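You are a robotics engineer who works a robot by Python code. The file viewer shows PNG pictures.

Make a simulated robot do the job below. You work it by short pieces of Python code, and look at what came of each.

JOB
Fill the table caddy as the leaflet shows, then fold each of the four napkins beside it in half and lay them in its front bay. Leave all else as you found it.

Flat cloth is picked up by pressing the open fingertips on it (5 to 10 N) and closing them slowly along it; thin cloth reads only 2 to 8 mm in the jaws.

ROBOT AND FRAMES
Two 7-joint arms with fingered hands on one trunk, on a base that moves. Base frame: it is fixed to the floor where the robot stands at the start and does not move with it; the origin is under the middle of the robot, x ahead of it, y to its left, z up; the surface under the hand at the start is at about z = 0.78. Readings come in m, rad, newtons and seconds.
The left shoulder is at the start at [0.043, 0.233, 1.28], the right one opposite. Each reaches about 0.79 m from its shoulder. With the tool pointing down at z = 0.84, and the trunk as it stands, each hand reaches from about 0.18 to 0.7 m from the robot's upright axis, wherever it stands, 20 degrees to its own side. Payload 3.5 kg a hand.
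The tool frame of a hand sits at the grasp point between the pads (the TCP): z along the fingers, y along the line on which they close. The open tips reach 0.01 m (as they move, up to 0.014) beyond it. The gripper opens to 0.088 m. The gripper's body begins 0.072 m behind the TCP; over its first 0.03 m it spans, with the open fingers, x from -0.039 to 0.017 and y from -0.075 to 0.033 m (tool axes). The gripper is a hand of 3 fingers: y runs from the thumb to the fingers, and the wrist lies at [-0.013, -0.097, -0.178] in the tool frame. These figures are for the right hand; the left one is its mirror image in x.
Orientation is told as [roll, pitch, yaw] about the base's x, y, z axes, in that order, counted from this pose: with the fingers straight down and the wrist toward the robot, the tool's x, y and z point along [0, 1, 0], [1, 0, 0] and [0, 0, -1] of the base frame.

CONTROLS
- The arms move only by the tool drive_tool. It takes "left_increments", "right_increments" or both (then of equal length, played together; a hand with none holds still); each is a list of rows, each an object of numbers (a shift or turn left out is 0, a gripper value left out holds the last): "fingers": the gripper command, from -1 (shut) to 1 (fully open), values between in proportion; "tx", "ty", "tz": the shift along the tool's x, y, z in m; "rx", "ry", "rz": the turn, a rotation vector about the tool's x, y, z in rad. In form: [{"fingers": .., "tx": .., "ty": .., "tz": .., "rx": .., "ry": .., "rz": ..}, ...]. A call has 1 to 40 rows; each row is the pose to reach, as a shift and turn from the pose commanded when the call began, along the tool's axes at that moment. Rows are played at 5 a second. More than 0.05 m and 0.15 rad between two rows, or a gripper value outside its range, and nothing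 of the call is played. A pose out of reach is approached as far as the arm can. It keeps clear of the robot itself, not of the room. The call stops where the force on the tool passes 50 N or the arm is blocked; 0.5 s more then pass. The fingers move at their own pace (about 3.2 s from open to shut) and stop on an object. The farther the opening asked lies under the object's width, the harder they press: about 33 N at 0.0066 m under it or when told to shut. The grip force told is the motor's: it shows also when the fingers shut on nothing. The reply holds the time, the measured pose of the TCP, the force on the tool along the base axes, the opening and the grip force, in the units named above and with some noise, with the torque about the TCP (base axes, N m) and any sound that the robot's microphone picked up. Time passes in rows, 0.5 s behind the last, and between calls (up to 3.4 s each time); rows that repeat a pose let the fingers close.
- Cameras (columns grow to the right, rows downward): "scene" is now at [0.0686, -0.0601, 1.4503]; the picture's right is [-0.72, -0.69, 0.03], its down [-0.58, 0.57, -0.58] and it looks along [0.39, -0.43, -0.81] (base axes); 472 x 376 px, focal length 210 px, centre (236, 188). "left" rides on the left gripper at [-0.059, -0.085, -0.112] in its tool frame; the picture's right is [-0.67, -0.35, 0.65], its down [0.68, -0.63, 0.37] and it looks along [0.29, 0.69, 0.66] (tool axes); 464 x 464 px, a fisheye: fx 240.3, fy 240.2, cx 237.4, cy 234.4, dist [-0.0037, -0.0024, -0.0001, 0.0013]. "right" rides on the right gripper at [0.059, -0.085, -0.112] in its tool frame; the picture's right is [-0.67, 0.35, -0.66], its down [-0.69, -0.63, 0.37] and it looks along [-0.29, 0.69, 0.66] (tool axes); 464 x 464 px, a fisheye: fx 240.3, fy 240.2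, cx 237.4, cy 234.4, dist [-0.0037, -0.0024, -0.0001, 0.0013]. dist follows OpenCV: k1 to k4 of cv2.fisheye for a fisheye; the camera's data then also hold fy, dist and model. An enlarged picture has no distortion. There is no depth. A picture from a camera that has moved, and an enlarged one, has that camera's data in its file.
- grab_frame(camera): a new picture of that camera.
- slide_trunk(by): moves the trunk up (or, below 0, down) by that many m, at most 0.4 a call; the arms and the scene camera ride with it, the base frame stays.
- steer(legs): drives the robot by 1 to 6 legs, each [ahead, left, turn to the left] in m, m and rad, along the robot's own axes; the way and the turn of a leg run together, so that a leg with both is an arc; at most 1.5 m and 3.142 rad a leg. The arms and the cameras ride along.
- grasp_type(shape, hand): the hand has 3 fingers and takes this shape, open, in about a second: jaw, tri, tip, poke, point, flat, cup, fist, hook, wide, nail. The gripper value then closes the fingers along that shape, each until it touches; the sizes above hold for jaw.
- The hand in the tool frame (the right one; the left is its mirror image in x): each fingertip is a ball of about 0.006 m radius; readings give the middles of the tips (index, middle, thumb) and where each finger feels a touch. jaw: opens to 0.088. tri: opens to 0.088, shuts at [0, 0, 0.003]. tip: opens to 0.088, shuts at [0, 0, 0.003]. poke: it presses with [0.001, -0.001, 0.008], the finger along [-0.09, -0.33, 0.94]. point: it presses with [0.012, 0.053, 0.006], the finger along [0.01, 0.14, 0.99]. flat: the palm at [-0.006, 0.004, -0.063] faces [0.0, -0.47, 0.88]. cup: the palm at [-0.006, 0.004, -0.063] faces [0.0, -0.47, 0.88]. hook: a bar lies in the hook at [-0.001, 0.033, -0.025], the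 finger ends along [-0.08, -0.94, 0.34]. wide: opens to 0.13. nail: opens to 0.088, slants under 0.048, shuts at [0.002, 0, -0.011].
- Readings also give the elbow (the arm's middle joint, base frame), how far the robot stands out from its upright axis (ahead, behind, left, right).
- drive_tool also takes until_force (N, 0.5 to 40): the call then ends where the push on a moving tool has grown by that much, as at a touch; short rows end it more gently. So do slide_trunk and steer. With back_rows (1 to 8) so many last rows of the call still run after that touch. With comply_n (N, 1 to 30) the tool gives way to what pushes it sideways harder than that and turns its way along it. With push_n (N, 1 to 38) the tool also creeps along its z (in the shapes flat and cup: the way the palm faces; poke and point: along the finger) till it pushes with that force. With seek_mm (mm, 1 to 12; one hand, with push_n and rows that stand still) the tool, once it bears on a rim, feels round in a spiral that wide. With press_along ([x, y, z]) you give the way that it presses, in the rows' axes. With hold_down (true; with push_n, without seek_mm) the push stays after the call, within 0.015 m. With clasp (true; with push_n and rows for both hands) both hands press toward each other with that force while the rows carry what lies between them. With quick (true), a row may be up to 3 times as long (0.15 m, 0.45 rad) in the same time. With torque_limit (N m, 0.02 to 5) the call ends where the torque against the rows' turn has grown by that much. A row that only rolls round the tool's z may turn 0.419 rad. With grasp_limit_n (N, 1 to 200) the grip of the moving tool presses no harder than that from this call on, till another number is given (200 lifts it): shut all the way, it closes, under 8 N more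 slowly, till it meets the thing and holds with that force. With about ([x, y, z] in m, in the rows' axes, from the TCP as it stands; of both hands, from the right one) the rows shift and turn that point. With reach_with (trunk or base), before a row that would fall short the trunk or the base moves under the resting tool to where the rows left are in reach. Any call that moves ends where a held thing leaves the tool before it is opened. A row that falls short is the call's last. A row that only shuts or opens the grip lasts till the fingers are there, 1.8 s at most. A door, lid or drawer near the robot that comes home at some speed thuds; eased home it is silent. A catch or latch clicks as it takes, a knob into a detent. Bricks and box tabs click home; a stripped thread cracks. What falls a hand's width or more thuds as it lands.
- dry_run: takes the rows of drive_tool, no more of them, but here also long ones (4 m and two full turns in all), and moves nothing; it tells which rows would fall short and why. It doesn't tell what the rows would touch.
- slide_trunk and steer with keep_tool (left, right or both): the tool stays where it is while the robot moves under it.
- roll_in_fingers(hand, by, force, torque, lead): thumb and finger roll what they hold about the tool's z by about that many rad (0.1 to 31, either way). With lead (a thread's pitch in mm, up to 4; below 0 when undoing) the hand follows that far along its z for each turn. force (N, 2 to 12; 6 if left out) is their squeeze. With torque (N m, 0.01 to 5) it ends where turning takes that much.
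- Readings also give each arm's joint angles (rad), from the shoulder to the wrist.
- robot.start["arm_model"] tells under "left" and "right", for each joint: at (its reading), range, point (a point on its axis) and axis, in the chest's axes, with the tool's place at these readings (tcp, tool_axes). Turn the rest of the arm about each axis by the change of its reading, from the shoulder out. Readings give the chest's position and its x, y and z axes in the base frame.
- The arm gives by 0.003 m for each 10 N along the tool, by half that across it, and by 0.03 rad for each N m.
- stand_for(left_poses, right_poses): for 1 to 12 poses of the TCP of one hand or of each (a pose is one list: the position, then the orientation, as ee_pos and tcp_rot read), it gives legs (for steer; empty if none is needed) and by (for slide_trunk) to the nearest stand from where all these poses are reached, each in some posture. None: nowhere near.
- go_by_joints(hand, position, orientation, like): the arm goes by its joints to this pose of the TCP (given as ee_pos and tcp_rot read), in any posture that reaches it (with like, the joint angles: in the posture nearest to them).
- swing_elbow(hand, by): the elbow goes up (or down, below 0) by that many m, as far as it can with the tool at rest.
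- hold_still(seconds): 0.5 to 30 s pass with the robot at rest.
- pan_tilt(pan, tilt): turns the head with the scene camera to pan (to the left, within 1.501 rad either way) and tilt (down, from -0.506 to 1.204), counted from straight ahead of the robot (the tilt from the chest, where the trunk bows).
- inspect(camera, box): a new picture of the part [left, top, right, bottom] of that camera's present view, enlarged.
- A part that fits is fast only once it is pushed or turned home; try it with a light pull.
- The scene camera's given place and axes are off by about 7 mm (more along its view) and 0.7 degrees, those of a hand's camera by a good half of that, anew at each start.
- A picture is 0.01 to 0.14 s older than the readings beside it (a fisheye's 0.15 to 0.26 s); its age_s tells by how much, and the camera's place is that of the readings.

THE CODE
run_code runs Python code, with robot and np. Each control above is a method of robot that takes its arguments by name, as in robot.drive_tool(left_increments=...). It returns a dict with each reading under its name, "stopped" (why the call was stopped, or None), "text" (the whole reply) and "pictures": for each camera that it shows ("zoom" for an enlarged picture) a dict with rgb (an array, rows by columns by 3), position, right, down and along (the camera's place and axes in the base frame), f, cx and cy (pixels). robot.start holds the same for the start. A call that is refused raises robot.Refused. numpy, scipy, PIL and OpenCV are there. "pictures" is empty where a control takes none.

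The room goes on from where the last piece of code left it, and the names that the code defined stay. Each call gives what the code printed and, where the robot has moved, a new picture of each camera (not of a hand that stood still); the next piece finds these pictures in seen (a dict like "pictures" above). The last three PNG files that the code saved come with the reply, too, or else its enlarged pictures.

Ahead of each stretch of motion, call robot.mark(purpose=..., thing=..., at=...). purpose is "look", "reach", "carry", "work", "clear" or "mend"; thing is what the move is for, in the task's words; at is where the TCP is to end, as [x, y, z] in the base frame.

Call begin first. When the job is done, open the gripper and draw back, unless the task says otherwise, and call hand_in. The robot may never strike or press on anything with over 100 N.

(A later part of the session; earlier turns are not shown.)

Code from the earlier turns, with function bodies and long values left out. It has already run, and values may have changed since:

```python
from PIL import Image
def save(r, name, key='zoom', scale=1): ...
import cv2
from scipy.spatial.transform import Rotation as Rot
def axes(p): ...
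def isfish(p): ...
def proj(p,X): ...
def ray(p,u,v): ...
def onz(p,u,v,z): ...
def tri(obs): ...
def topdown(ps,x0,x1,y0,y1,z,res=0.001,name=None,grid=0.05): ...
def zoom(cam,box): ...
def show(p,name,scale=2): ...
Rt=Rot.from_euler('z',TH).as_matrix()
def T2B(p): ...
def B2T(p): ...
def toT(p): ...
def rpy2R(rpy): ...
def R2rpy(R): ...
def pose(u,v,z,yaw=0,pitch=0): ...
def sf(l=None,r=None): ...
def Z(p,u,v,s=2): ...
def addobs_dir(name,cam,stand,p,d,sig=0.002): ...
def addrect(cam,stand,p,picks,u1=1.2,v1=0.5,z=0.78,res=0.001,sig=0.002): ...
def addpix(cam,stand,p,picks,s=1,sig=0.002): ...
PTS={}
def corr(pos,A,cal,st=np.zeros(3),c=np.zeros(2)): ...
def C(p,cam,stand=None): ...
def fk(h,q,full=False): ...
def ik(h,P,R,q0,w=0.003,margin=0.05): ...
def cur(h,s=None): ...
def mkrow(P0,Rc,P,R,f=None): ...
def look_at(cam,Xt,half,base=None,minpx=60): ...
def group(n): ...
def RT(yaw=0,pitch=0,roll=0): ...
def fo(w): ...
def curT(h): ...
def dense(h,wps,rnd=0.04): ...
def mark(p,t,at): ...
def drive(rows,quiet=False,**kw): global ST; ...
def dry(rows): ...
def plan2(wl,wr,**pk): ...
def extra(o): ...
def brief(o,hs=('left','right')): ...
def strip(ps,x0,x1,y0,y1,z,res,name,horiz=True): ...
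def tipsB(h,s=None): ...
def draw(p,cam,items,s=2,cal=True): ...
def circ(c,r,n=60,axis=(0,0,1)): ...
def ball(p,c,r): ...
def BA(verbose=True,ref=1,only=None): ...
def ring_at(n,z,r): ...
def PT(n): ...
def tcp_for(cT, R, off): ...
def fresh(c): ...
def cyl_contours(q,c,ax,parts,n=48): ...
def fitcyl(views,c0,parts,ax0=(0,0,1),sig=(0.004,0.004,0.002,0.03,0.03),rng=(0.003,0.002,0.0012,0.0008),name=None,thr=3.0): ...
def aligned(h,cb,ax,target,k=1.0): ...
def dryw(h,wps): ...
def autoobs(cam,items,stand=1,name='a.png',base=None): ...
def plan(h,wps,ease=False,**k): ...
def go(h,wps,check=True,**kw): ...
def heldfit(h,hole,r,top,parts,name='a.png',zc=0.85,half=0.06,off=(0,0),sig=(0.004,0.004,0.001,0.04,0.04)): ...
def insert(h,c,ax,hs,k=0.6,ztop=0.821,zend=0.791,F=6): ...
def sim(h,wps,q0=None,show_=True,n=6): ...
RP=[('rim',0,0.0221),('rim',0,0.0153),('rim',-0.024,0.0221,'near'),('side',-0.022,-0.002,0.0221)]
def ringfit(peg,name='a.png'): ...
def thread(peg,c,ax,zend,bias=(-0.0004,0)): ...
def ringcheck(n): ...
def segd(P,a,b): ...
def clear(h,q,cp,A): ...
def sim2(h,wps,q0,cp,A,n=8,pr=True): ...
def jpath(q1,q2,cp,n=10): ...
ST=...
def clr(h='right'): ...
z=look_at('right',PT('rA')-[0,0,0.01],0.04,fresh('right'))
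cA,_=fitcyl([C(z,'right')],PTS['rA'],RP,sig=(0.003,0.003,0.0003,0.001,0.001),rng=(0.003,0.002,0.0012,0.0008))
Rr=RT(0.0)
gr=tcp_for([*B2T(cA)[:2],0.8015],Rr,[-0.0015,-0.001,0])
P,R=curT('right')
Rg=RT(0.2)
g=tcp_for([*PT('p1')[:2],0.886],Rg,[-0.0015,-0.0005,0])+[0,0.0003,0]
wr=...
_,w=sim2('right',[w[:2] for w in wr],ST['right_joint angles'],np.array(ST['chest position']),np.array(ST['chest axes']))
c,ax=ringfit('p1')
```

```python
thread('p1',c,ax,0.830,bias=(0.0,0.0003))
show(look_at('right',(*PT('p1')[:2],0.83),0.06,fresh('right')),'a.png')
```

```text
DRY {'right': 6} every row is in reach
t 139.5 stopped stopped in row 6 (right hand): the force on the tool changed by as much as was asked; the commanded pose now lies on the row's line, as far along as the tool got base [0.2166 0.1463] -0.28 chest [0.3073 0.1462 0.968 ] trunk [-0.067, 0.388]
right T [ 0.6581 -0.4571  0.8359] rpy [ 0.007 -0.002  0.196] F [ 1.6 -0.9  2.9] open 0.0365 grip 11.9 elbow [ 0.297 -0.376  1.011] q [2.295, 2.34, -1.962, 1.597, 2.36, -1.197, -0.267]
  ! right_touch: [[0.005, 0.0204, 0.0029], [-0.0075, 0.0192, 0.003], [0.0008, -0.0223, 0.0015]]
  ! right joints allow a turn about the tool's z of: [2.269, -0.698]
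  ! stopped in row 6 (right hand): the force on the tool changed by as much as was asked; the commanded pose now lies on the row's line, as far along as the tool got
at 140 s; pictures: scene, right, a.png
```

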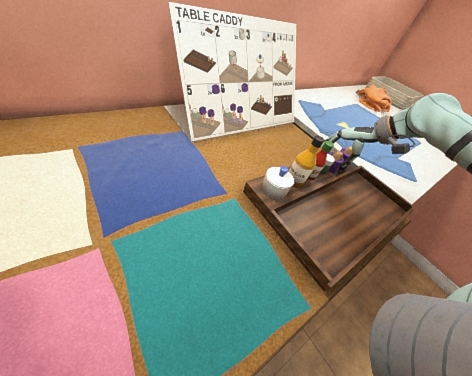

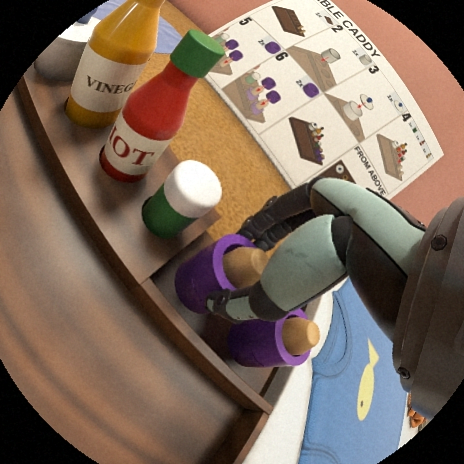

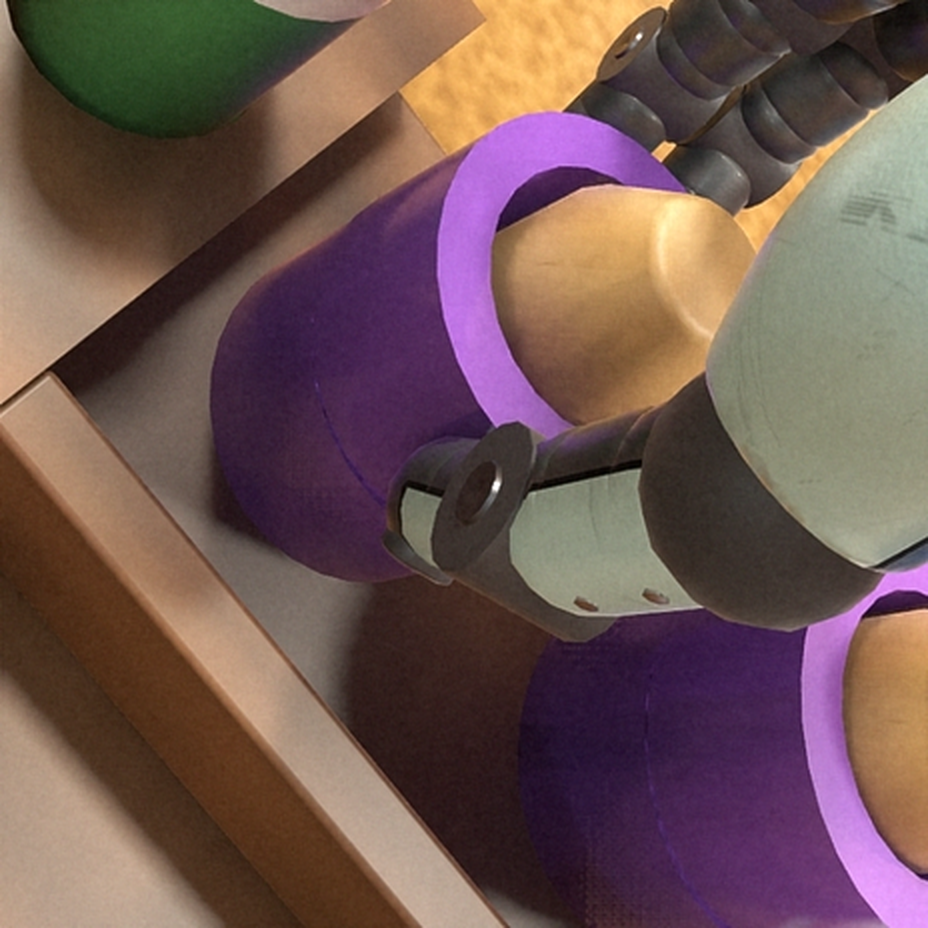

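```python
print(ST['left_fingertips'],ST['left_opening'])
topdown([toT(C(t,'scene')) for t in [seen['scene']]+[look_at('scene',X,0.16) for X in [(0.585,0.24,0.78),(0.85,0.24,0.78),(0.85,-0.02,0.78),(0.585,-0.02,0.78)]]],0.42,1.02,-0.2,0.42,0.7822,0.0006,'a.png')
topdown([toT(C(t,'scene')) for t in [seen['scene']]+[look_at('scene',X,0.13) for X in [(0.53,-0.46,0.8),(0.53,-0.26,0.8)]]],0.42,0.72,-0.6,-0.15,0.817,0.0004,'b.png')
def chest(u0,v0,lv):
    L=[0,-0.136,-0.266]; du=np.interp(-lv,[0,.136,.266],[-0.0167,0.0263,0.0897]); z=np.interp(-lv,[0,.136,.266],[1.2566,1.1172,0.9674]); b=np.interp(-lv,[0,.136,.266],[0.0435,0.1806,0.3986])
    return T2B([u0+du,v0,z]),(Rt@Rot.from_euler('y',b).as_matrix()).T
cpA,AA=chest(0.2166,0.146,-0.136); cpB,AB=chest(0.08,-0.33,-0.136)
print('right');q,_=sim2('right',[([0.655,-0.457,0.90],RT(0.2))],ST['right_joint angles'],np.array(ST['chest position']),np.array(ST['chest axes']))
q,_=sim2('right',[([0.655,-0.457,1.03],RT(0.2)),([0.62,-0.2,1.0],RT(0.2)),([0.585,0.15,0.9],RT(0.1)),([0.585,0.15,0.79],RT(0.1)),([0.585,0.15,0.95],RT(0.1))],q,cpA,AA)
q,_=sim2('right',[([0.6,-0.46,0.92],RT(0.1)),([0.495,-0.46,0.81],RT(0.1,-0.3))],q,cpB,AB)
print('left');q,_=sim2('left',[([0.73,0.358,1.09],RT(-0.3)),([0.585,0.34,0.9],RT(-0.1)),([0.585,0.34,0.79],RT(-0.1)),([0.585,0.34,0.95],RT(-0.1))],ST['left_joint angles'],cpA,AA)
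q,_=sim2('left',[([0.6,-0.27,0.92],RT(-0.1)),([0.495,-0.27,0.81],RT(-0.1,-0.3))],q,cpB,AB)
```

```text
[[-0.0056, 0.027, 0.0039], [0.0101, 0.0255, 0.0027], [0.0001, -0.0269, 0.0031]] 0.0389
right
[ 0.655 -0.457  0.9  ] q [ 2.27  2.32 -1.77  1.54  2.43 -1.41 -0.15] err 0.0 elbow [ 0.305 -0.374  1.022] min ('fing', 0.013, 0.213)
[ 0.655 -0.457  1.03 ] q [ 2.2   2.05 -2.1   1.39  2.46 -1.19 -0.27] err 0.0 elbow [ 0.298 -0.378  1.202] min ('fing', 0.132, 0.304)
[ 0.62 -0.2   1.  ] q [ 2.12  2.1  -1.92  2.38  1.72 -1.05  0.85] err 0.0 elbow [ 0.281 -0.378  1.202] min ('fing', 0.055, 0.312)
[0.585 0.15  0.9  ] q [ 2.64  0.26 -2.25  2.3   1.21 -0.88  2.93] err 0.029 elbow [0.494 0.027 1.347] min ('fing', 0.116, 0.314)
[0.585 0.15  0.79 ] q [ 2.01  0.3  -2.13  2.16  1.13 -1.43  2.95] err 0.0 elbow [ 0.595 -0.025  1.187] min ('fore', 0.303, 0.408)
[0.585 0.15  0.95 ] q [ 2.41  0.59 -1.92  2.34  1.53 -1.3   2.64] err 0.0 elbow [ 0.541 -0.076  1.324] min ('hand', 0.306, 0.409)
[ 0.6  -0.46  0.92] q [ 2.14  1.02 -2.09  2.07  1.24 -0.97  1.96] err 0.0 elbow [ 0.405 -0.695  1.263] min ('fing', 0.061, 0.293)
[ 0.495 -0.46   0.81 ] q [ 1.65  0.87 -2.14  2.4   0.61 -1.8   2.84] err 0.0 elbow [ 0.438 -0.696  1.129] min ('fing', 0.053, 0.307)
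left
[0.73  0.358 1.09 ] q [ 1.67  1.42 -1.04  2.    1.93 -1.51  1.18] err 0.0 elbow [0.471 0.622 1.205] min ('fing', 0.588, 0.564)
[0.585 0.34  0.9  ] q [ 0.5   0.47 -0.18  2.46  1.69 -2.81  1.82] err 0.038 elbow [0.414 0.506 0.862] min ('cam', 0.503, 0.548)
[0.585 0.34  0.79 ] q [-0.03 -0.24 -0.02  2.44  0.52 -1.94  0.37] err 0.035 elbow [0.248 0.316 0.819] min ('cam', 0.489, 0.549)
[0.585 0.34  0.95 ] q [ 0.55 -0.35  0.1   2.46  0.81 -2.81  0.86] err 0.061 elbow [0.397 0.272 0.854] min ('fore', 0.473, 0.54)
[ 0.6  -0.27  0.92] q [ 0.8  -0.2  -0.11  1.93  0.66 -2.42  1.07] err 0.0 elbow [ 0.327 -0.183  0.881] min ('fing', -0.0, 0.293)
[ 0.495 -0.27   0.81 ] q [ 0.27  0.23 -0.71  2.27  0.14 -1.74  1.21] err 0.0 elbow [ 0.197 -0.043  0.816] min ('fing', 0.011, 0.299)
at 140 s; pictures: a.png, b.png
```

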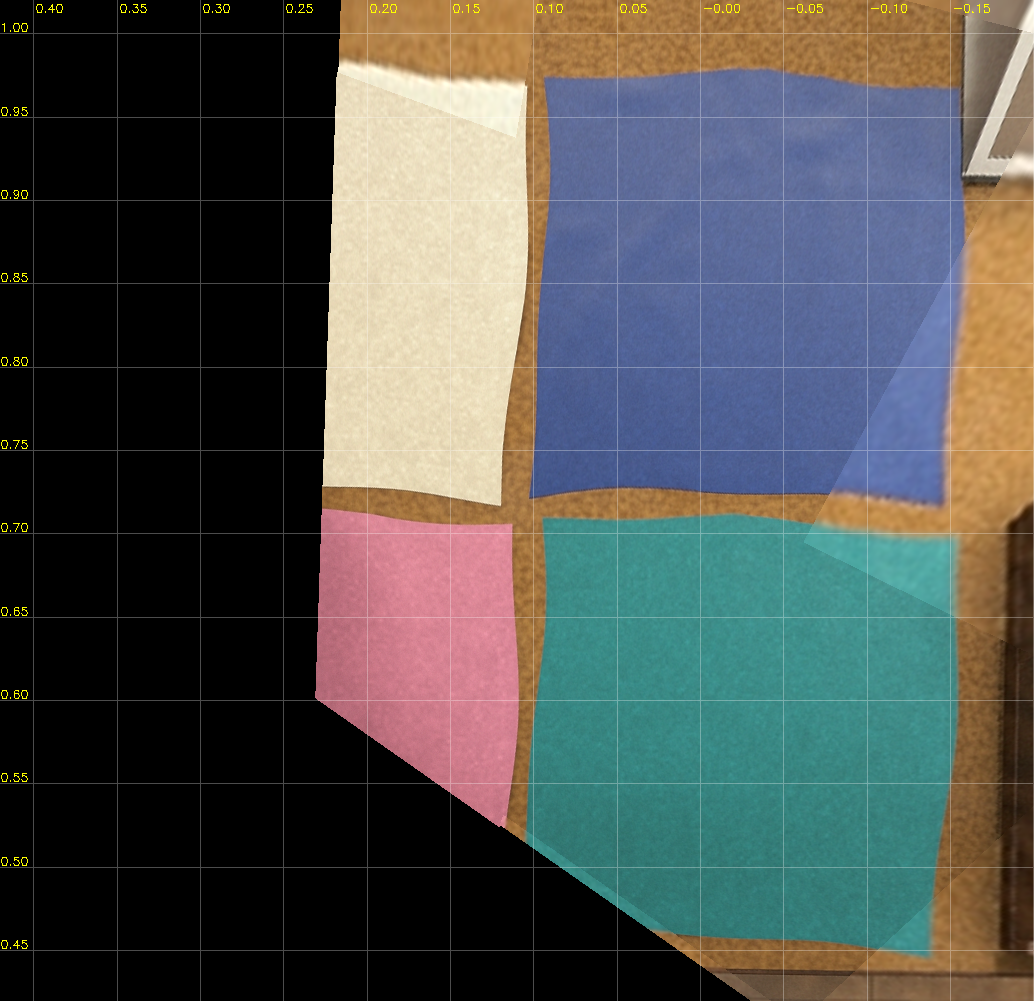

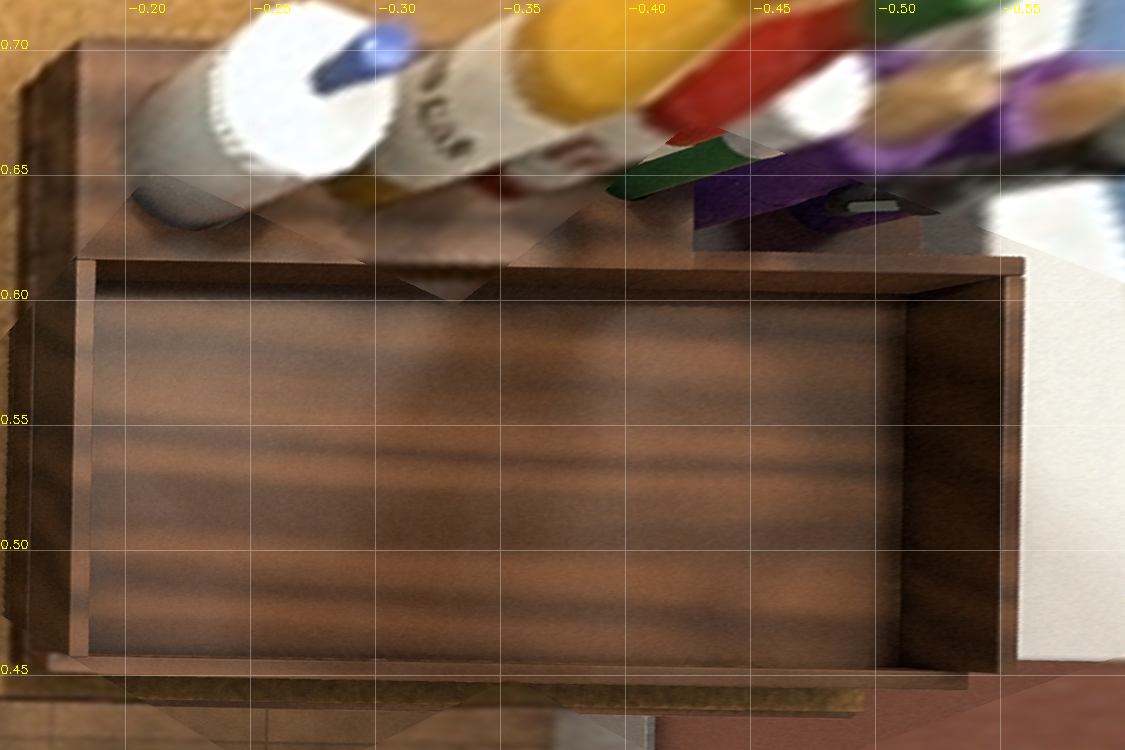

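```python
cpB,AB=chest(0.03,-0.35,-0.136); cpC,AC=chest(0.03,0.22,-0.136)
print('right');q,_=sim2('right',[([0.655,-0.457,0.90],RT(0.2)),([0.72,-0.42,0.96],RT(0.1))],ST['right_joint angles'],np.array(ST['chest position']),np.array(ST['chest axes']))
q,_=sim2('right',[([0.72,-0.42,1.09],RT(0.1)),([0.80,-0.1,0.98],RT(0.1)),([0.85,0.145,0.87],RT(0.1)),([0.85,0.145,0.79],RT(0.1)),([0.85,0.145,0.93],RT(0.1)),([0.77,0.06,0.96],RT(0.1))],q,cpA,AA)
q,_=sim2('right',[([0.6,-0.46,0.92],RT(0.1)),([0.495,-0.46,0.81],RT(0.1,-0.3)),([0.52,-0.46,0.9],RT(0.1,0))],q,cpB,AB)
q,_=sim2('right',[([0.585,0.15,0.79],RT(0.1))],q,cpC,AC)
print('left');q,_=sim2('left',[([0.73,0.358,1.09],RT(-0.3)),([0.85,0.335,0.87],RT(-0.1)),([0.85,0.335,0.79],RT(-0.1)),([0.85,0.335,0.93],RT(-0.1)),([0.77,0.25,0.96],RT(-0.1))],ST['left_joint angles'],cpA,AA)
q,_=sim2('left',[([0.6,-0.27,0.92],RT(-0.1)),([0.495,-0.27,0.81],RT(-0.1,-0.3)),([0.52,-0.27,0.9],RT(-0.1,0))],q,cpB,AB)
q,_=sim2('left',[([0.585,0.34,0.79],RT(-0.1))],q,cpC,AC)
```

```text
right
[ 0.655 -0.457  0.9  ] q [ 2.27  2.32 -1.77  1.54  2.43 -1.41 -0.15] err 0.0 elbow [ 0.305 -0.374  1.022] min ('fing', 0.013, 0.213)
[ 0.72 -0.42  0.96] q [ 2.24  2.12 -1.6   1.49  2.34 -1.48  0.18] err 0.0 elbow [ 0.36  -0.376  1.047] min ('fing', 0.046, 0.232)
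[ 0.72 -0.42  1.09] q [ 2.07  1.86 -1.84  1.31  2.38 -1.25  0.04] err 0.0 elbow [ 0.351 -0.368  1.227] min ('fing', 0.172, 0.28)
[ 0.8  -0.1   0.98] q [ 2.03  1.32 -1.92  1.83  1.58 -0.91  1.23] err 0.0 elbow [ 0.491 -0.293  1.245] min ('fing', 0.102, 0.217)
[0.85  0.145 0.87 ] q [ 1.88  0.49 -1.87  1.29  1.46 -0.97  1.64] err 0.0 elbow [ 0.603 -0.089  1.17 ] min ('fing', 0.184, 0.166)
[0.85  0.145 0.79 ] q [ 1.74  0.39 -1.91  1.16  1.3  -0.87  1.69] err 0.0 elbow [ 0.605 -0.073  1.115] min ('fore', 0.227, 0.271)
[0.85  0.145 0.93 ] q [ 1.98  0.55 -1.83  1.33  1.59 -1.04  1.58] err 0.0 elbow [ 0.597 -0.096  1.205] min ('fore', 0.236, 0.275)
[0.77 0.06 0.96] q [ 2.1   0.93 -1.89  1.89  1.48 -1.09  1.8 ] err 0.0 elbow [ 0.556 -0.195  1.257] min ('fing', 0.27, 0.271)
[ 0.6  -0.46  0.92] q [ 1.99  0.94 -1.91  1.84  1.35 -1.01  1.77] err 0.0 elbow [ 0.376 -0.703  1.23 ] min ('fing', 0.061, 0.293)
[ 0.495 -0.46   0.81 ] q [ 1.61  0.87 -1.98  2.24  0.62 -1.62  2.63] err 0.0 elbow [ 0.387 -0.717  1.12 ] min ('fing', 0.053, 0.307)
[ 0.52 -0.46  0.9 ] q [ 1.98  1.01 -1.93  2.16  1.2  -1.18  2.1 ] err 0.0 elbow [ 0.367 -0.72   1.228] min ('fing', 0.089, 0.36)
[0.585 0.15  0.79 ] q [ 1.73  0.7  -1.93  1.71  1.03 -1.03  2.05] err 0.0 elbow [ 0.409 -0.088  1.14 ] min ('fore', 0.297, 0.408)
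left
[0.73  0.358 1.09 ] q [ 1.67  1.42 -1.04  2.    1.93 -1.51  1.18] err 0.0 elbow [0.471 0.622 1.205] min ('fing', 0.588, 0.564)
[0.85  0.335 0.87 ] q [ 1.36  0.97 -1.21  1.55  1.27 -1.19  1.27] err 0.0 elbow [0.549 0.554 1.085] min ('cam', 0.486, 0.474)
[0.85  0.335 0.79 ] q [ 1.24  0.87 -1.25  1.44  1.09 -1.04  1.26] err 0.0 elbow [0.547 0.542 1.042] min ('cam', 0.469, 0.459)
[0.85  0.335 0.93 ] q [ 1.46  1.02 -1.18  1.58  1.42 -1.3   1.26] err 0.0 elbow [0.549 0.558 1.116] min ('cam', 0.472, 0.463)
[0.77 0.25 0.96] q [ 1.58  0.97 -1.24  1.9   1.47 -1.57  1.72] err 0.0 elbow [0.563 0.537 1.141] min ('cam', 0.436, 0.426)
[ 0.6  -0.27  0.92] q [ 1.54  0.85 -1.27  1.79  1.36 -1.53  1.72] err 0.0 elbow [0.39  0.015 1.115] min ('fing', -0.0, 0.293)
[ 0.495 -0.27   0.81 ] q [ 1.19  0.82 -1.48  2.19  0.64 -1.78  2.26] err 0.0 elbow [0.356 0.037 1.014] min ('fing', 0.011, 0.299)
[ 0.52 -0.27  0.9 ] q [ 1.47  0.9  -1.29  2.11  1.33 -1.7   2.  ] err 0.0 elbow [0.379 0.035 1.102] min ('fing', 0.065, 0.359)
[0.585 0.34  0.79 ] q [ 1.25  0.85 -1.33  1.77  0.99 -1.31  1.69] err 0.0 elbow [0.363 0.61  1.04 ] min ('fing', 0.488, 0.568)
at 140 s; pictures: none, as the robot has not moved
```

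```python
P,R=curT('right'); mark('clear','fourth purple ring (leaflet step 6)',P+[0,0,0.06])
P0,Rc=cur('right')
drive({'right':[mkrow(P0,Rc,P0+[0,0,dz],Rc,fo(0.05)) for dz in (0,0.012,0.035,0.055)]},quiet=True)
def napk(k,e=0.115):
    FL,FR,NL,NR=[PT('n_'+k+s) if 'n_'+k+s in PTS else None for s in('FL','FR','NL','NR')]
    if FR is None: FR=np.array([0.968,-0.156,0.782])
    L=(FL+NL)/2; Rr=(FR+NR)/2; yaw=-np.arctan2(L[0]-Rr[0],L[1]-Rr[1])
    return L+(Rr-L)*e,Rr+(L-Rr)*e,yaw
pl,pr,yw=napk('c'); print(pl,pr,yw)
mark('reach','cream napkin',[*pl[:2],0.79])
ST=robot.slide_trunk(by=0.13); brief(ST)
ST=robot.pan_tilt(pan=0.05,tilt=0.78)
TOE=0.08
wl=[([pl[0]-0.01,pl[1],0.89],RT(yw-TOE),fo(0.046),0.04),([*pl[:2],0.815],)]
wr=[([0.76,-0.27,1.02],RT(0.15),None,0.08),([pr[0]-0.015,pr[1]-0.03,0.90],RT(yw+TOE),fo(0.046),0.06),([*pr[:2],0.815],RT(yw+TOE))]
sim2('right',[w[:2] for w in wr],ST['right_joint angles'],np.array(ST['chest position']),np.array(ST['chest axes']))
rows=plan2(wl,wr,v=0.042,ease=True)
if dry(rows): drive(rows); print(ST['left_fingertips'],ST['right_fingertips'])
```

```text
[0.8543 0.3313 0.7822] [0.844  0.1396 0.7822] -0.05389001968500305
t 143.8 stopped None base [0.2165 0.1463] -0.28 chest [0.2442 0.1457 1.1179] trunk [-0.197, 0.258]
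left T [0.7328 0.3568 1.0865] rpy [-0.009  0.009 -0.303] F [ 0.5 -1.   1.4] open 0.0389 grip 0.0 elbow [0.474 0.621 1.194] q [1.592, 1.4, -0.948, 1.995, 1.936, -1.553, 1.185]
right T [ 0.659  -0.4579  1.0191] rpy [ 0.007 -0.003  0.197] F [-0.2 -2.6  0.8] open 0.0499 grip 0.1 elbow [ 0.3   -0.374  1.224] q [1.332, 2.035, -1.393, 1.415, 2.641, -1.056, -0.393]
[ 0.76 -0.27  1.02] q [ 1.43  1.73 -1.2   1.73  1.96 -1.06  0.54] err 0.0 elbow [ 0.388 -0.368  1.2  ] min ('fing', 0.076, 0.231)
[0.829 0.11  0.9  ] q [ 1.62  0.66 -1.39  1.51  1.34 -1.43  1.73] err 0.0 elbow [ 0.599 -0.156  1.12 ] min ('fing', 0.099, 0.193)
[0.844 0.14  0.815] q [ 1.52  0.47 -1.45  1.26  1.17 -1.27  1.69] err 0.0 elbow [ 0.6   -0.11   1.068] min ('upper', 0.173, 0.274)
DRY {'left': 21, 'right': 21} every row is in reach
t 150.5 stopped None base [0.2166 0.1463] -0.28 chest [0.2456 0.1473 1.1181] trunk [-0.197, 0.258]
left T [0.8553 0.3325 0.8155] rpy [ 0.003 -0.002 -0.132] F [-1.4 -0.3  0.6] open 0.0452 grip 0.0 elbow [0.544 0.544 1.043] q [1.215, 0.883, -1.127, 1.477, 1.141, -1.131, 1.183]
right T [0.8422 0.1387 0.8139] rpy [-0.005  0.002  0.028] F [ 0.  -2.9  0.3] open 0.047 grip 0.1 elbow [ 0.599 -0.114  1.067] q [1.511, 0.473, -1.436, 1.286, 1.162, -1.299, 1.703]
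  ! left joints allow a turn about the tool's z of: [1.396, -1.745]
  ! right joints allow a turn about the tool's z of: [1.047, -1.571]
[[-0.0057, 0.0281, 0.0026], [0.0099, 0.0291, 0.0028], [0.0008, -0.0284, 0.0035]] [[0.0049, 0.0289, 0.0019], [-0.0094, 0.0301, 0.0038], [-0.0001, -0.0298, 0.0019]]
at 150 s; pictures: scene, right, left
```

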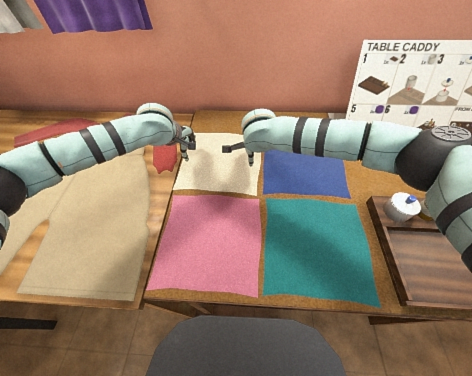

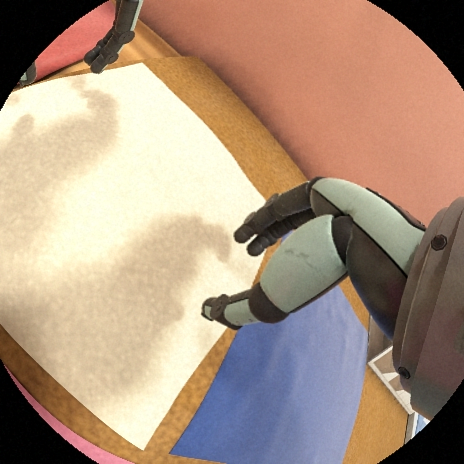

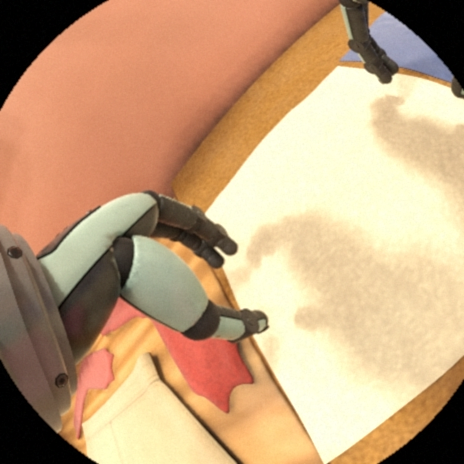

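```python
def napview(u0,u1,v0,v1,z=0.7825,cams=('left','right','scene'),pts=(),name='a.png',res=0.0007,pics=None):
    ims=[]
    for c in cams:
        p=(pics or {}).get(c) or fresh(c)
        topdown(toT(C(p,c)) if isinstance(p,dict) else [toT(C(x,c)) for x in p],u0,u1,v0,v1,z,res,'t.tmp.jpg'); im=np.array(Image.open('t.tmp.jpg'))
        for q in pts: cv2.circle(im,(int((v1-q[1])/res),int((u1-q[0])/res)),3,(255,0,0),-1)
        ims.append(im)
    Image.fromarray(np.concatenate(ims,1)).save(name)
napview(0.69,1.02,0.08,0.40,pts=[pl,pr]+[PT('n_c'+s) for s in('FL','FR','NL','NR')])
```

```text
at 150 s; pictures: a.png
```

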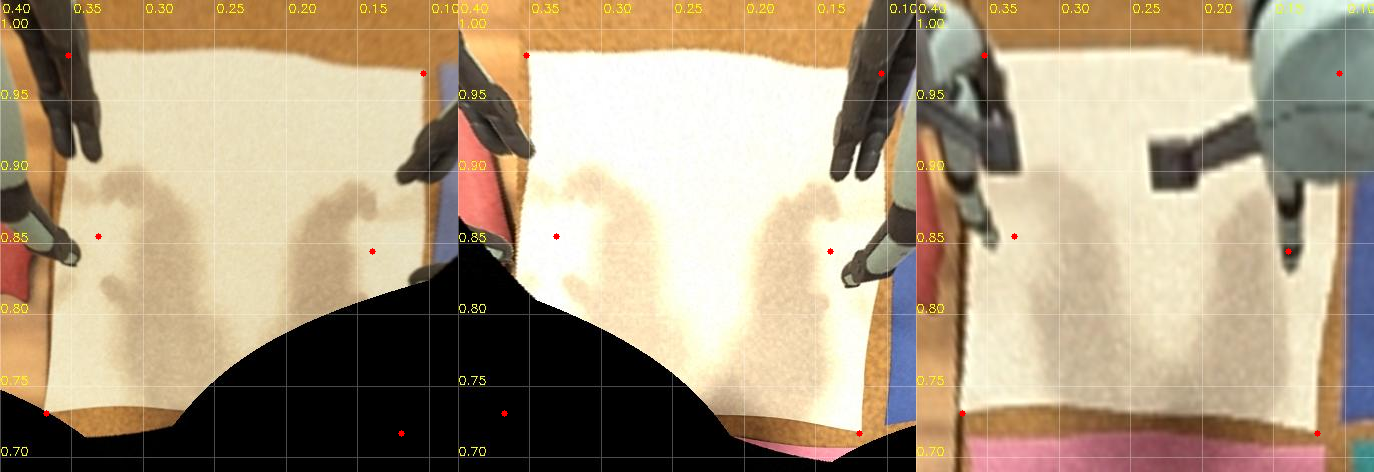

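```python
def pinch(pl,pr,yw,z0=0.793,w0=0.046,push=7,n=10):
    rows=plan2([([*pl[:2],z0],RT(yw-TOE),fo(w0))],[([*pr[:2],z0],RT(yw+TOE),fo(w0))],v=0.015)
    drive(rows,quiet=True)
    fs=[fo(w0)]*3+list(np.linspace(fo(w0),-1,n+1)[1:])+[-1]
    r=[{'fingers':float(f)} for f in fs]
    drive({'left':r,'right':r},push_n=push,grasp_limit_n=200)
    print(ST['left_fingertips'],ST['right_fingertips'])
mark('work','cream napkin',[0.859,0.331,0.79])
pinch([0.859,0.3313],[0.8475,0.139],yw)
for h,n in(('left','a'),('right','b')): show(look_at(h,B2T(ST[h+'_ee_pos']),0.05,fresh(h)),n+'.png')
```

```text
t 153.1 stopped stopped in row 5 (right hand): the held thing left the tool; the commanded pose is now the measured one base [0.2165 0.1463] -0.28 chest [0.2436 0.1473 1.1183] trunk [-0.197, 0.258]
left T [0.8579 0.3306 0.7908] rpy [ 0.002 -0.003 -0.132] F [-1.6 -0.7  3. ] open 0.0339 grip 0.0 elbow [0.544 0.535 1.028] q [1.185, 0.836, -1.136, 1.408, 1.091, -1.075, 1.157]
right T [0.8465 0.1392 0.7906] rpy [0.004 0.    0.03 ] F [-2.3 -2.3  5. ] open 0.0357 grip 0.1 elbow [ 0.596 -0.107  1.052] q [1.471, 0.435, -1.442, 1.206, 1.114, -1.229, 1.665]
  ! left_mean force: [0.9, 1.06, 4.41]
  ! right_mean force: [1.97, -1.56, 3.56]
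  ! left joints allow a turn about the tool's z of: [1.396, -1.745]
  ! right joints allow a turn about the tool's z of: [0.873, -1.396]
  ! stopped in row 5 (right hand): the held thing left the tool; the commanded pose is now the measured one
[[-0.0055, 0.0241, 0.0034], [0.0089, 0.023, 0.0033], [0.0003, -0.0246, 0.0025]] [[0.005, 0.0234, 0.0024], [-0.0091, 0.0252, 0.0025], [-0.0001, -0.0258, 0.0021]]
at 153 s; pictures: scene, right, left, a.png, b.png
```

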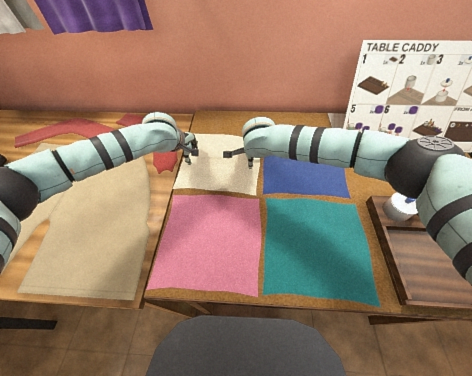

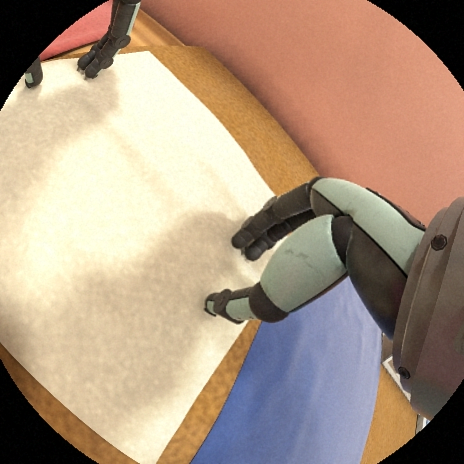

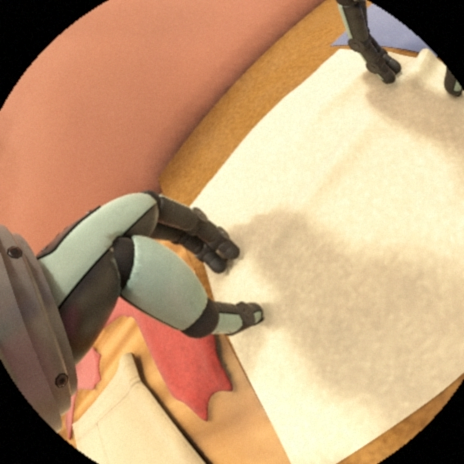

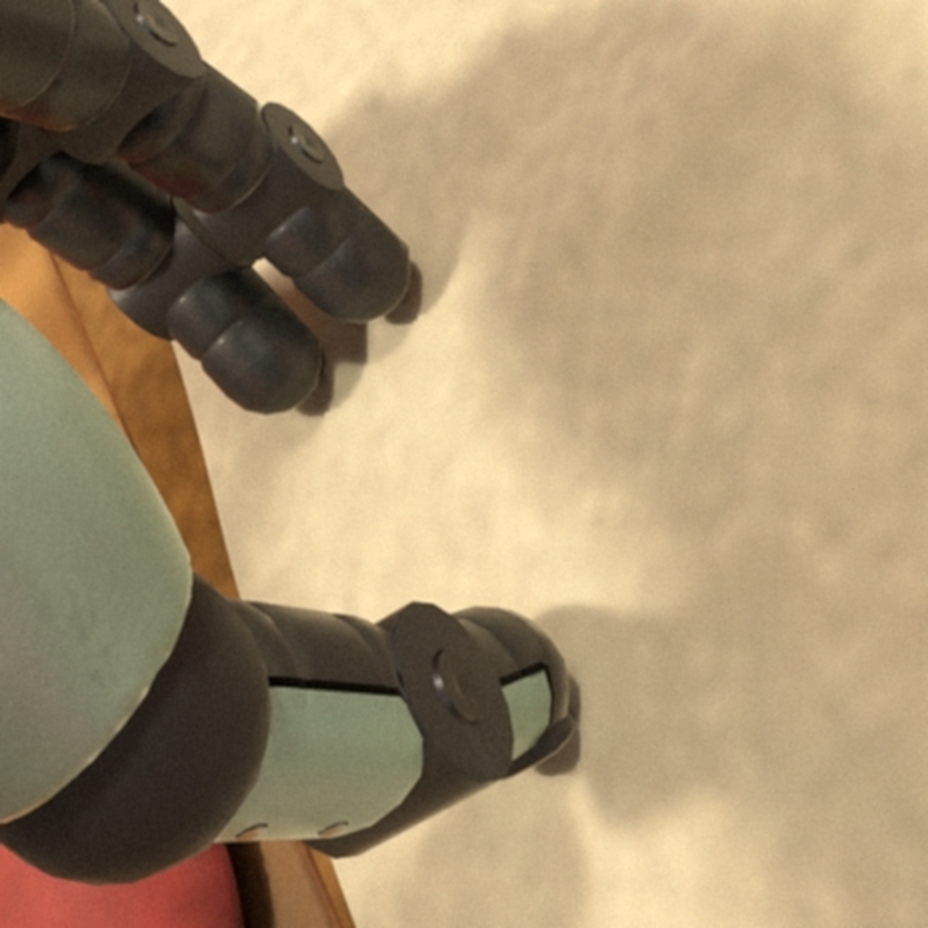

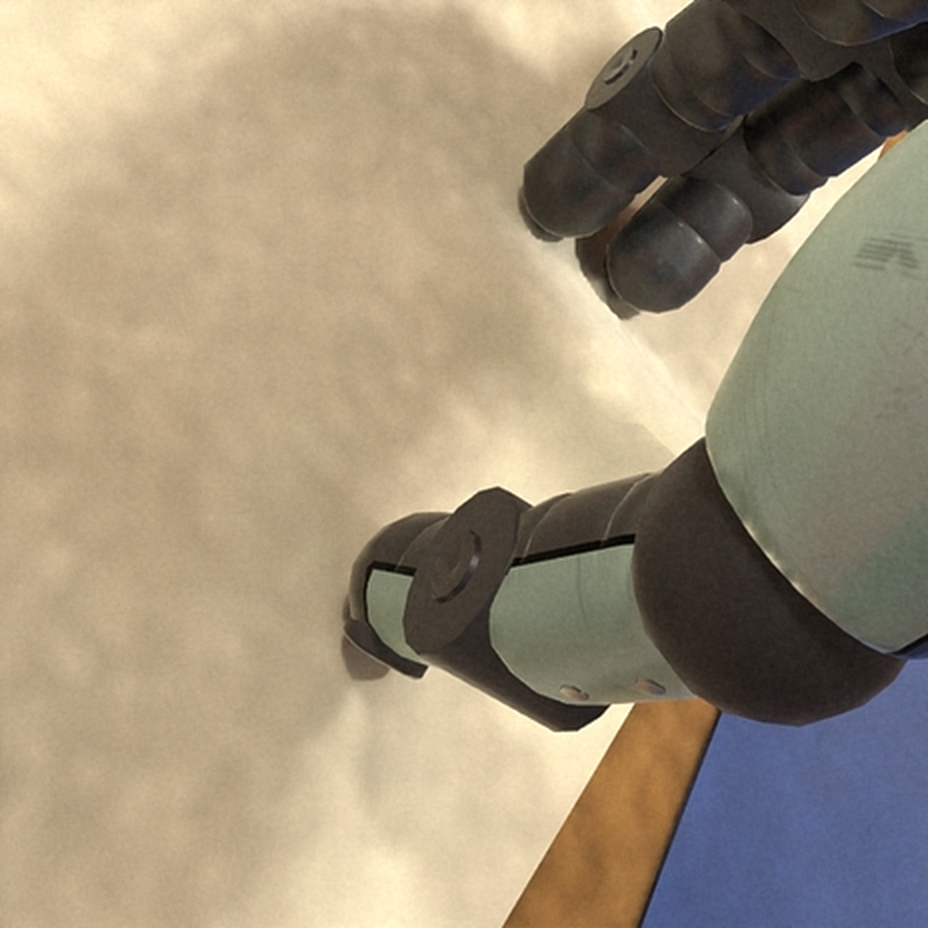

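```python
def closeon(push=7,lead=2,step=0.0045):
    for it in range(4):
        w=max(ST['left_opening'],ST['right_opening']); n=max(2,int(np.ceil(w/step)))
        r={h:[{'fingers':float(f)} for f in [fo(ST[h+'_opening'])]*lead+list(np.linspace(fo(ST[h+'_opening']),-1,n+1)[1:])+[-1]] for h in('left','right')}
        drive(r,push_n=push)
        if ST['stopped'] is None or 'left the tool' not in ST['stopped']: break
        lead=1
    print(ST['left_fingertips'],ST['right_fingertips'])
closeon()
for h,n in(('left','a'),('right','b')): show(look_at(h,B2T(ST[h+'_ee_pos']),0.05,fresh(h)),n+'.png')
```

```text
t 154.5 stopped stopped in row 1 (left hand): the held thing left the tool; the commanded pose is now the measured one base [0.2166 0.1463] -0.28 chest [0.2432 0.1473 1.1182] trunk [-0.197, 0.258]
left T [0.8589 0.3307 0.791 ] rpy [ 0.002 -0.005 -0.132] F [-3.  -0.2  7.4] open 0.0319 grip 0.1 elbow [0.545 0.536 1.028] q [1.185, 0.833, -1.136, 1.403, 1.089, -1.072, 1.154]
right T [0.8469 0.1391 0.7911] rpy [0.002 0.002 0.03 ] F [ 0.  -1.6  2.6] open 0.0354 grip 0.0 elbow [ 0.596 -0.107  1.052] q [1.473, 0.433, -1.44, 1.203, 1.115, -1.229, 1.662]
  ! left joints allow a turn about the tool's z of: [1.396, -1.745]
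  ! right joints allow a turn about the tool's z of: [0.873, -1.396]
  ! stopped in row 1 (left hand): the held thing left the tool; the commanded pose is now the measured one
t 156.8 stopped stopped in row 4 (left hand): the held thing left the tool; the commanded pose is now the measured one base [0.2166 0.1463] -0.28 chest [0.2433 0.147  1.1182] trunk [-0.197, 0.258]
left T [0.8597 0.3307 0.7905] rpy [ 0.002 -0.003 -0.132] F [ 0.1 -0.4  6.9] open 0.0174 grip 0.0 elbow [0.545 0.535 1.028] q [1.187, 0.831, -1.136, 1.396, 1.093, -1.07, 1.148]
right T [0.8473 0.1393 0.7913] rpy [0.004 0.002 0.03 ] F [-2. -3.  4.] open 0.0209 grip 0.0 elbow [ 0.596 -0.107  1.052] q [1.471, 0.431, -1.436, 1.201, 1.115, -1.23, 1.658]
  ! left_mean force: [0.52, -0.53, 6.5]
  ! right_mean force: [-0.63, -2.91, 5.47]
  ! left joints allow a turn about the tool's z of: [1.396, -1.745]
  ! right joints allow a turn about the tool's z of: [1.047, -1.396]
  ! stopped in row 4 (left hand): the held thing left the tool; the commanded pose is now the measured one
t 158.9 stopped stopped in row 1 (left hand): the held thing left the tool; the commanded pose is now the measured one base [0.2166 0.1463] -0.28 chest [0.2446 0.1473 1.1181] trunk [-0.197, 0.258]
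left T [0.8609 0.3311 0.7907] rpy [ 0.002 -0.003 -0.132] F [ 0.5 -1.2  6.6] open 0.0194 grip 0.1 elbow [0.545 0.535 1.028] q [1.187, 0.833, -1.134, 1.396, 1.094, -1.072, 1.148]
right T [0.8488 0.1393 0.791 ] rpy [ 0.004 -0.003  0.028] F [ 1.  -1.8  0.4] open 0.0229 grip 0.1 elbow [ 0.596 -0.107  1.051] q [1.47, 0.433, -1.435, 1.204, 1.107, -1.23, 1.663]
  ! left joints allow a turn about the tool's z of: [1.396, -1.745]
  ! right joints allow a turn about the tool's z of: [1.047, -1.396]
  ! stopped in row 1 (left hand): the held thing left the tool; the commanded pose is now the measured one
t 162.6 stopped None base [0.2166 0.1463] -0.28 chest [0.2436 0.1474 1.1183] trunk [-0.197, 0.258]
left T [0.86   0.3311 0.7895] rpy [ 0.002 -0.005 -0.132] F [ 0.3 -0.7  7.2] open 0.0049 grip 32.9 elbow [0.544 0.534 1.027] q [1.183, 0.829, -1.134, 1.395, 1.087, -1.068, 1.15]
right T [0.8496 0.1397 0.7894] rpy [ 0.005 -0.007  0.028] F [ 3.8 -3.   7.7] open 0.0026 grip 33.0 elbow [ 0.595 -0.106  1.049] q [1.464, 0.428, -1.433, 1.192, 1.098, -1.222, 1.658]
  ! left_mean force: [0.22, -1.19, 6.37]
  ! right_mean force: [1.13, -2.12, 6.68]
  ! left joints allow a turn about the tool's z of: [1.396, -1.745]
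  ! right joints allow a turn about the tool's z of: [0.873, -1.396]
[[-0.0048, 0.0069, 0.0015], [0.0073, 0.0023, 0.0], [-0.0013, -0.0041, 0.0001]] [[0.0057, 0.0062, 0.002], [-0.0118, 0.0022, 0.0012], [-0.0001, -0.0004, -0.0014]]
at 163 s; pictures: scene, right, left, a.png, b.png
```

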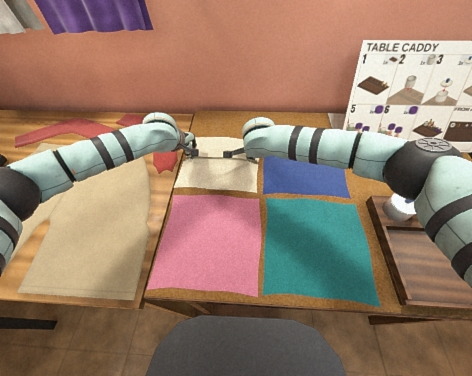

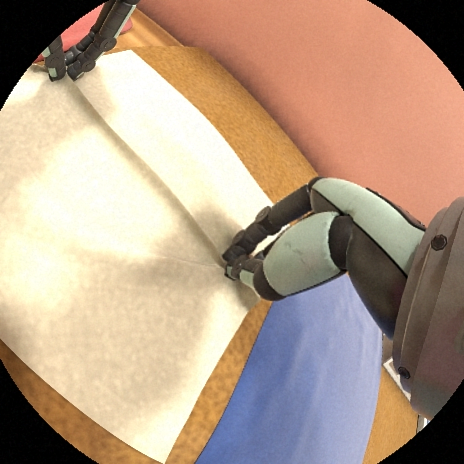

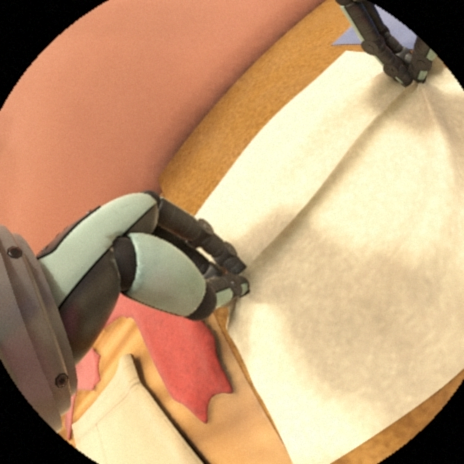

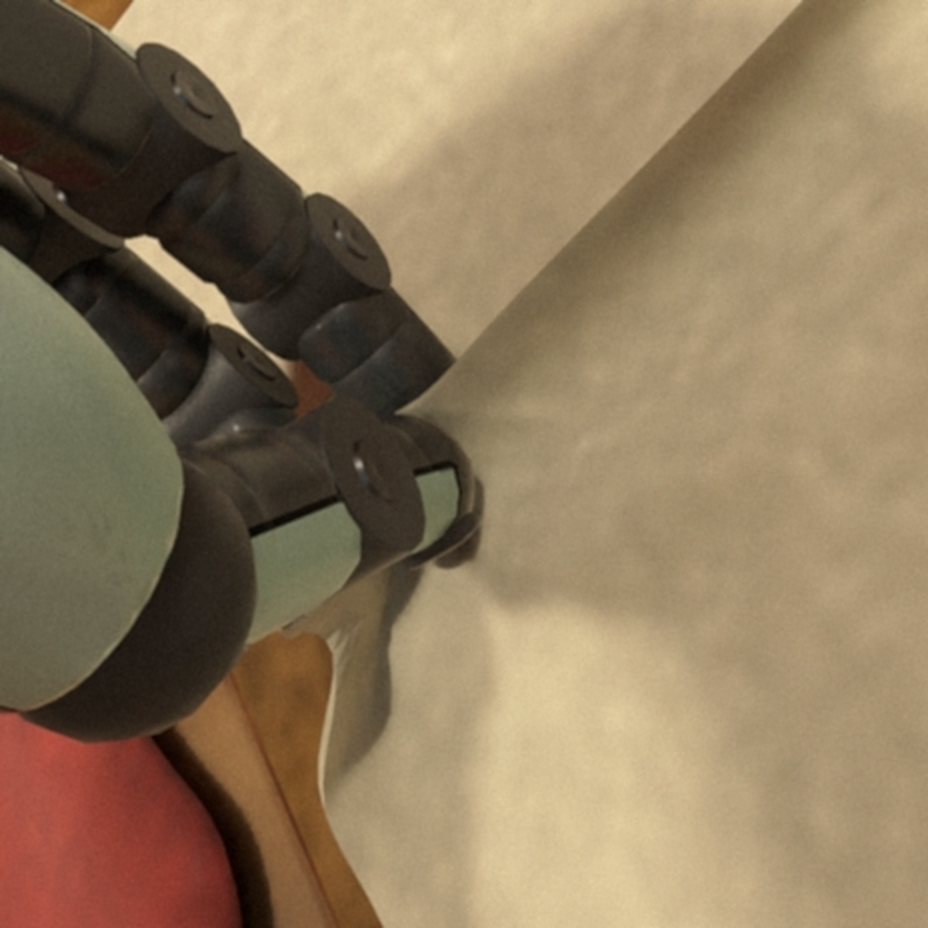

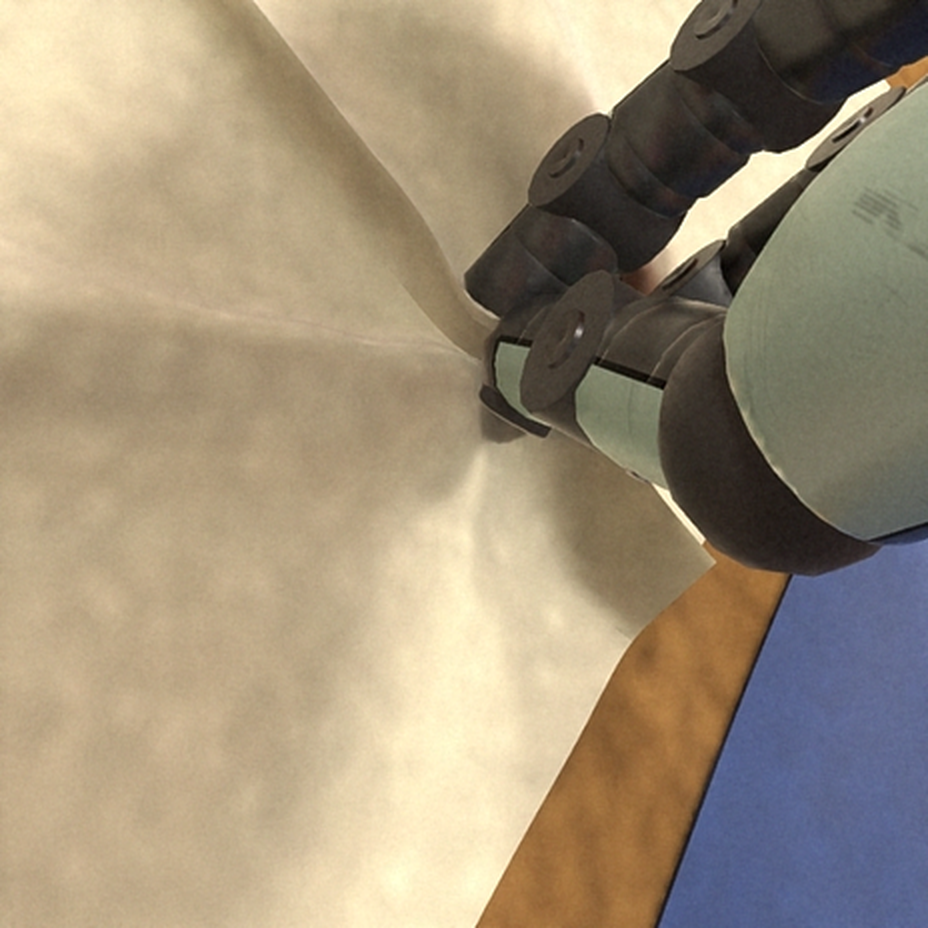

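```python
napview(0.69,1.02,0.08,0.40,pts=[curT('left')[0],curT('right')[0]],name='c.png')
Pl,Rl=curT('left'); Pr,Rr=curT('right')
mark('work','cream napkin (fold in half)',Pl+[0,0,0.15])
rows=plan2([(Pl+[0,0,0.15],Rl)],[(Pr+[0,0,0.15],Rr)],v=0.02,ease=True)
if dry(rows): drive(rows)
mid=(curT('left')[0]+curT('right')[0])/2
show(look_at('scene',mid-[0,0,0.07],0.16,fresh('scene')),'a.png')
```

```text
DRY {'left': 9, 'right': 9} every row is in reach
t 165.2 stopped None base [0.2166 0.1463] -0.28 chest [0.2459 0.1475 1.118 ] trunk [-0.197, 0.258]
left T [0.8609 0.331  0.9365] rpy [ 0.002 -0.002 -0.132] F [ 0.7 -1.1  0.8] open 0.0 grip 33.1 elbow [0.552 0.551 1.101] q [1.395, 0.97, -1.047, 1.55, 1.419, -1.37, 1.189]
right T [0.8502 0.14   0.9353] rpy [ 0.004 -0.002  0.028] F [-1.5 -1.1 -1.1] open 0.0 grip 33.1 elbow [ 0.604 -0.124  1.131] q [1.682, 0.565, -1.321, 1.363, 1.415, -1.489, 1.663]
  ! left joints allow a turn about the tool's z of: [1.571, -1.92]
  ! right joints allow a turn about the tool's z of: [1.222, -1.571]
at 166 s; pictures: scene, right, left, c.png, a.png
```

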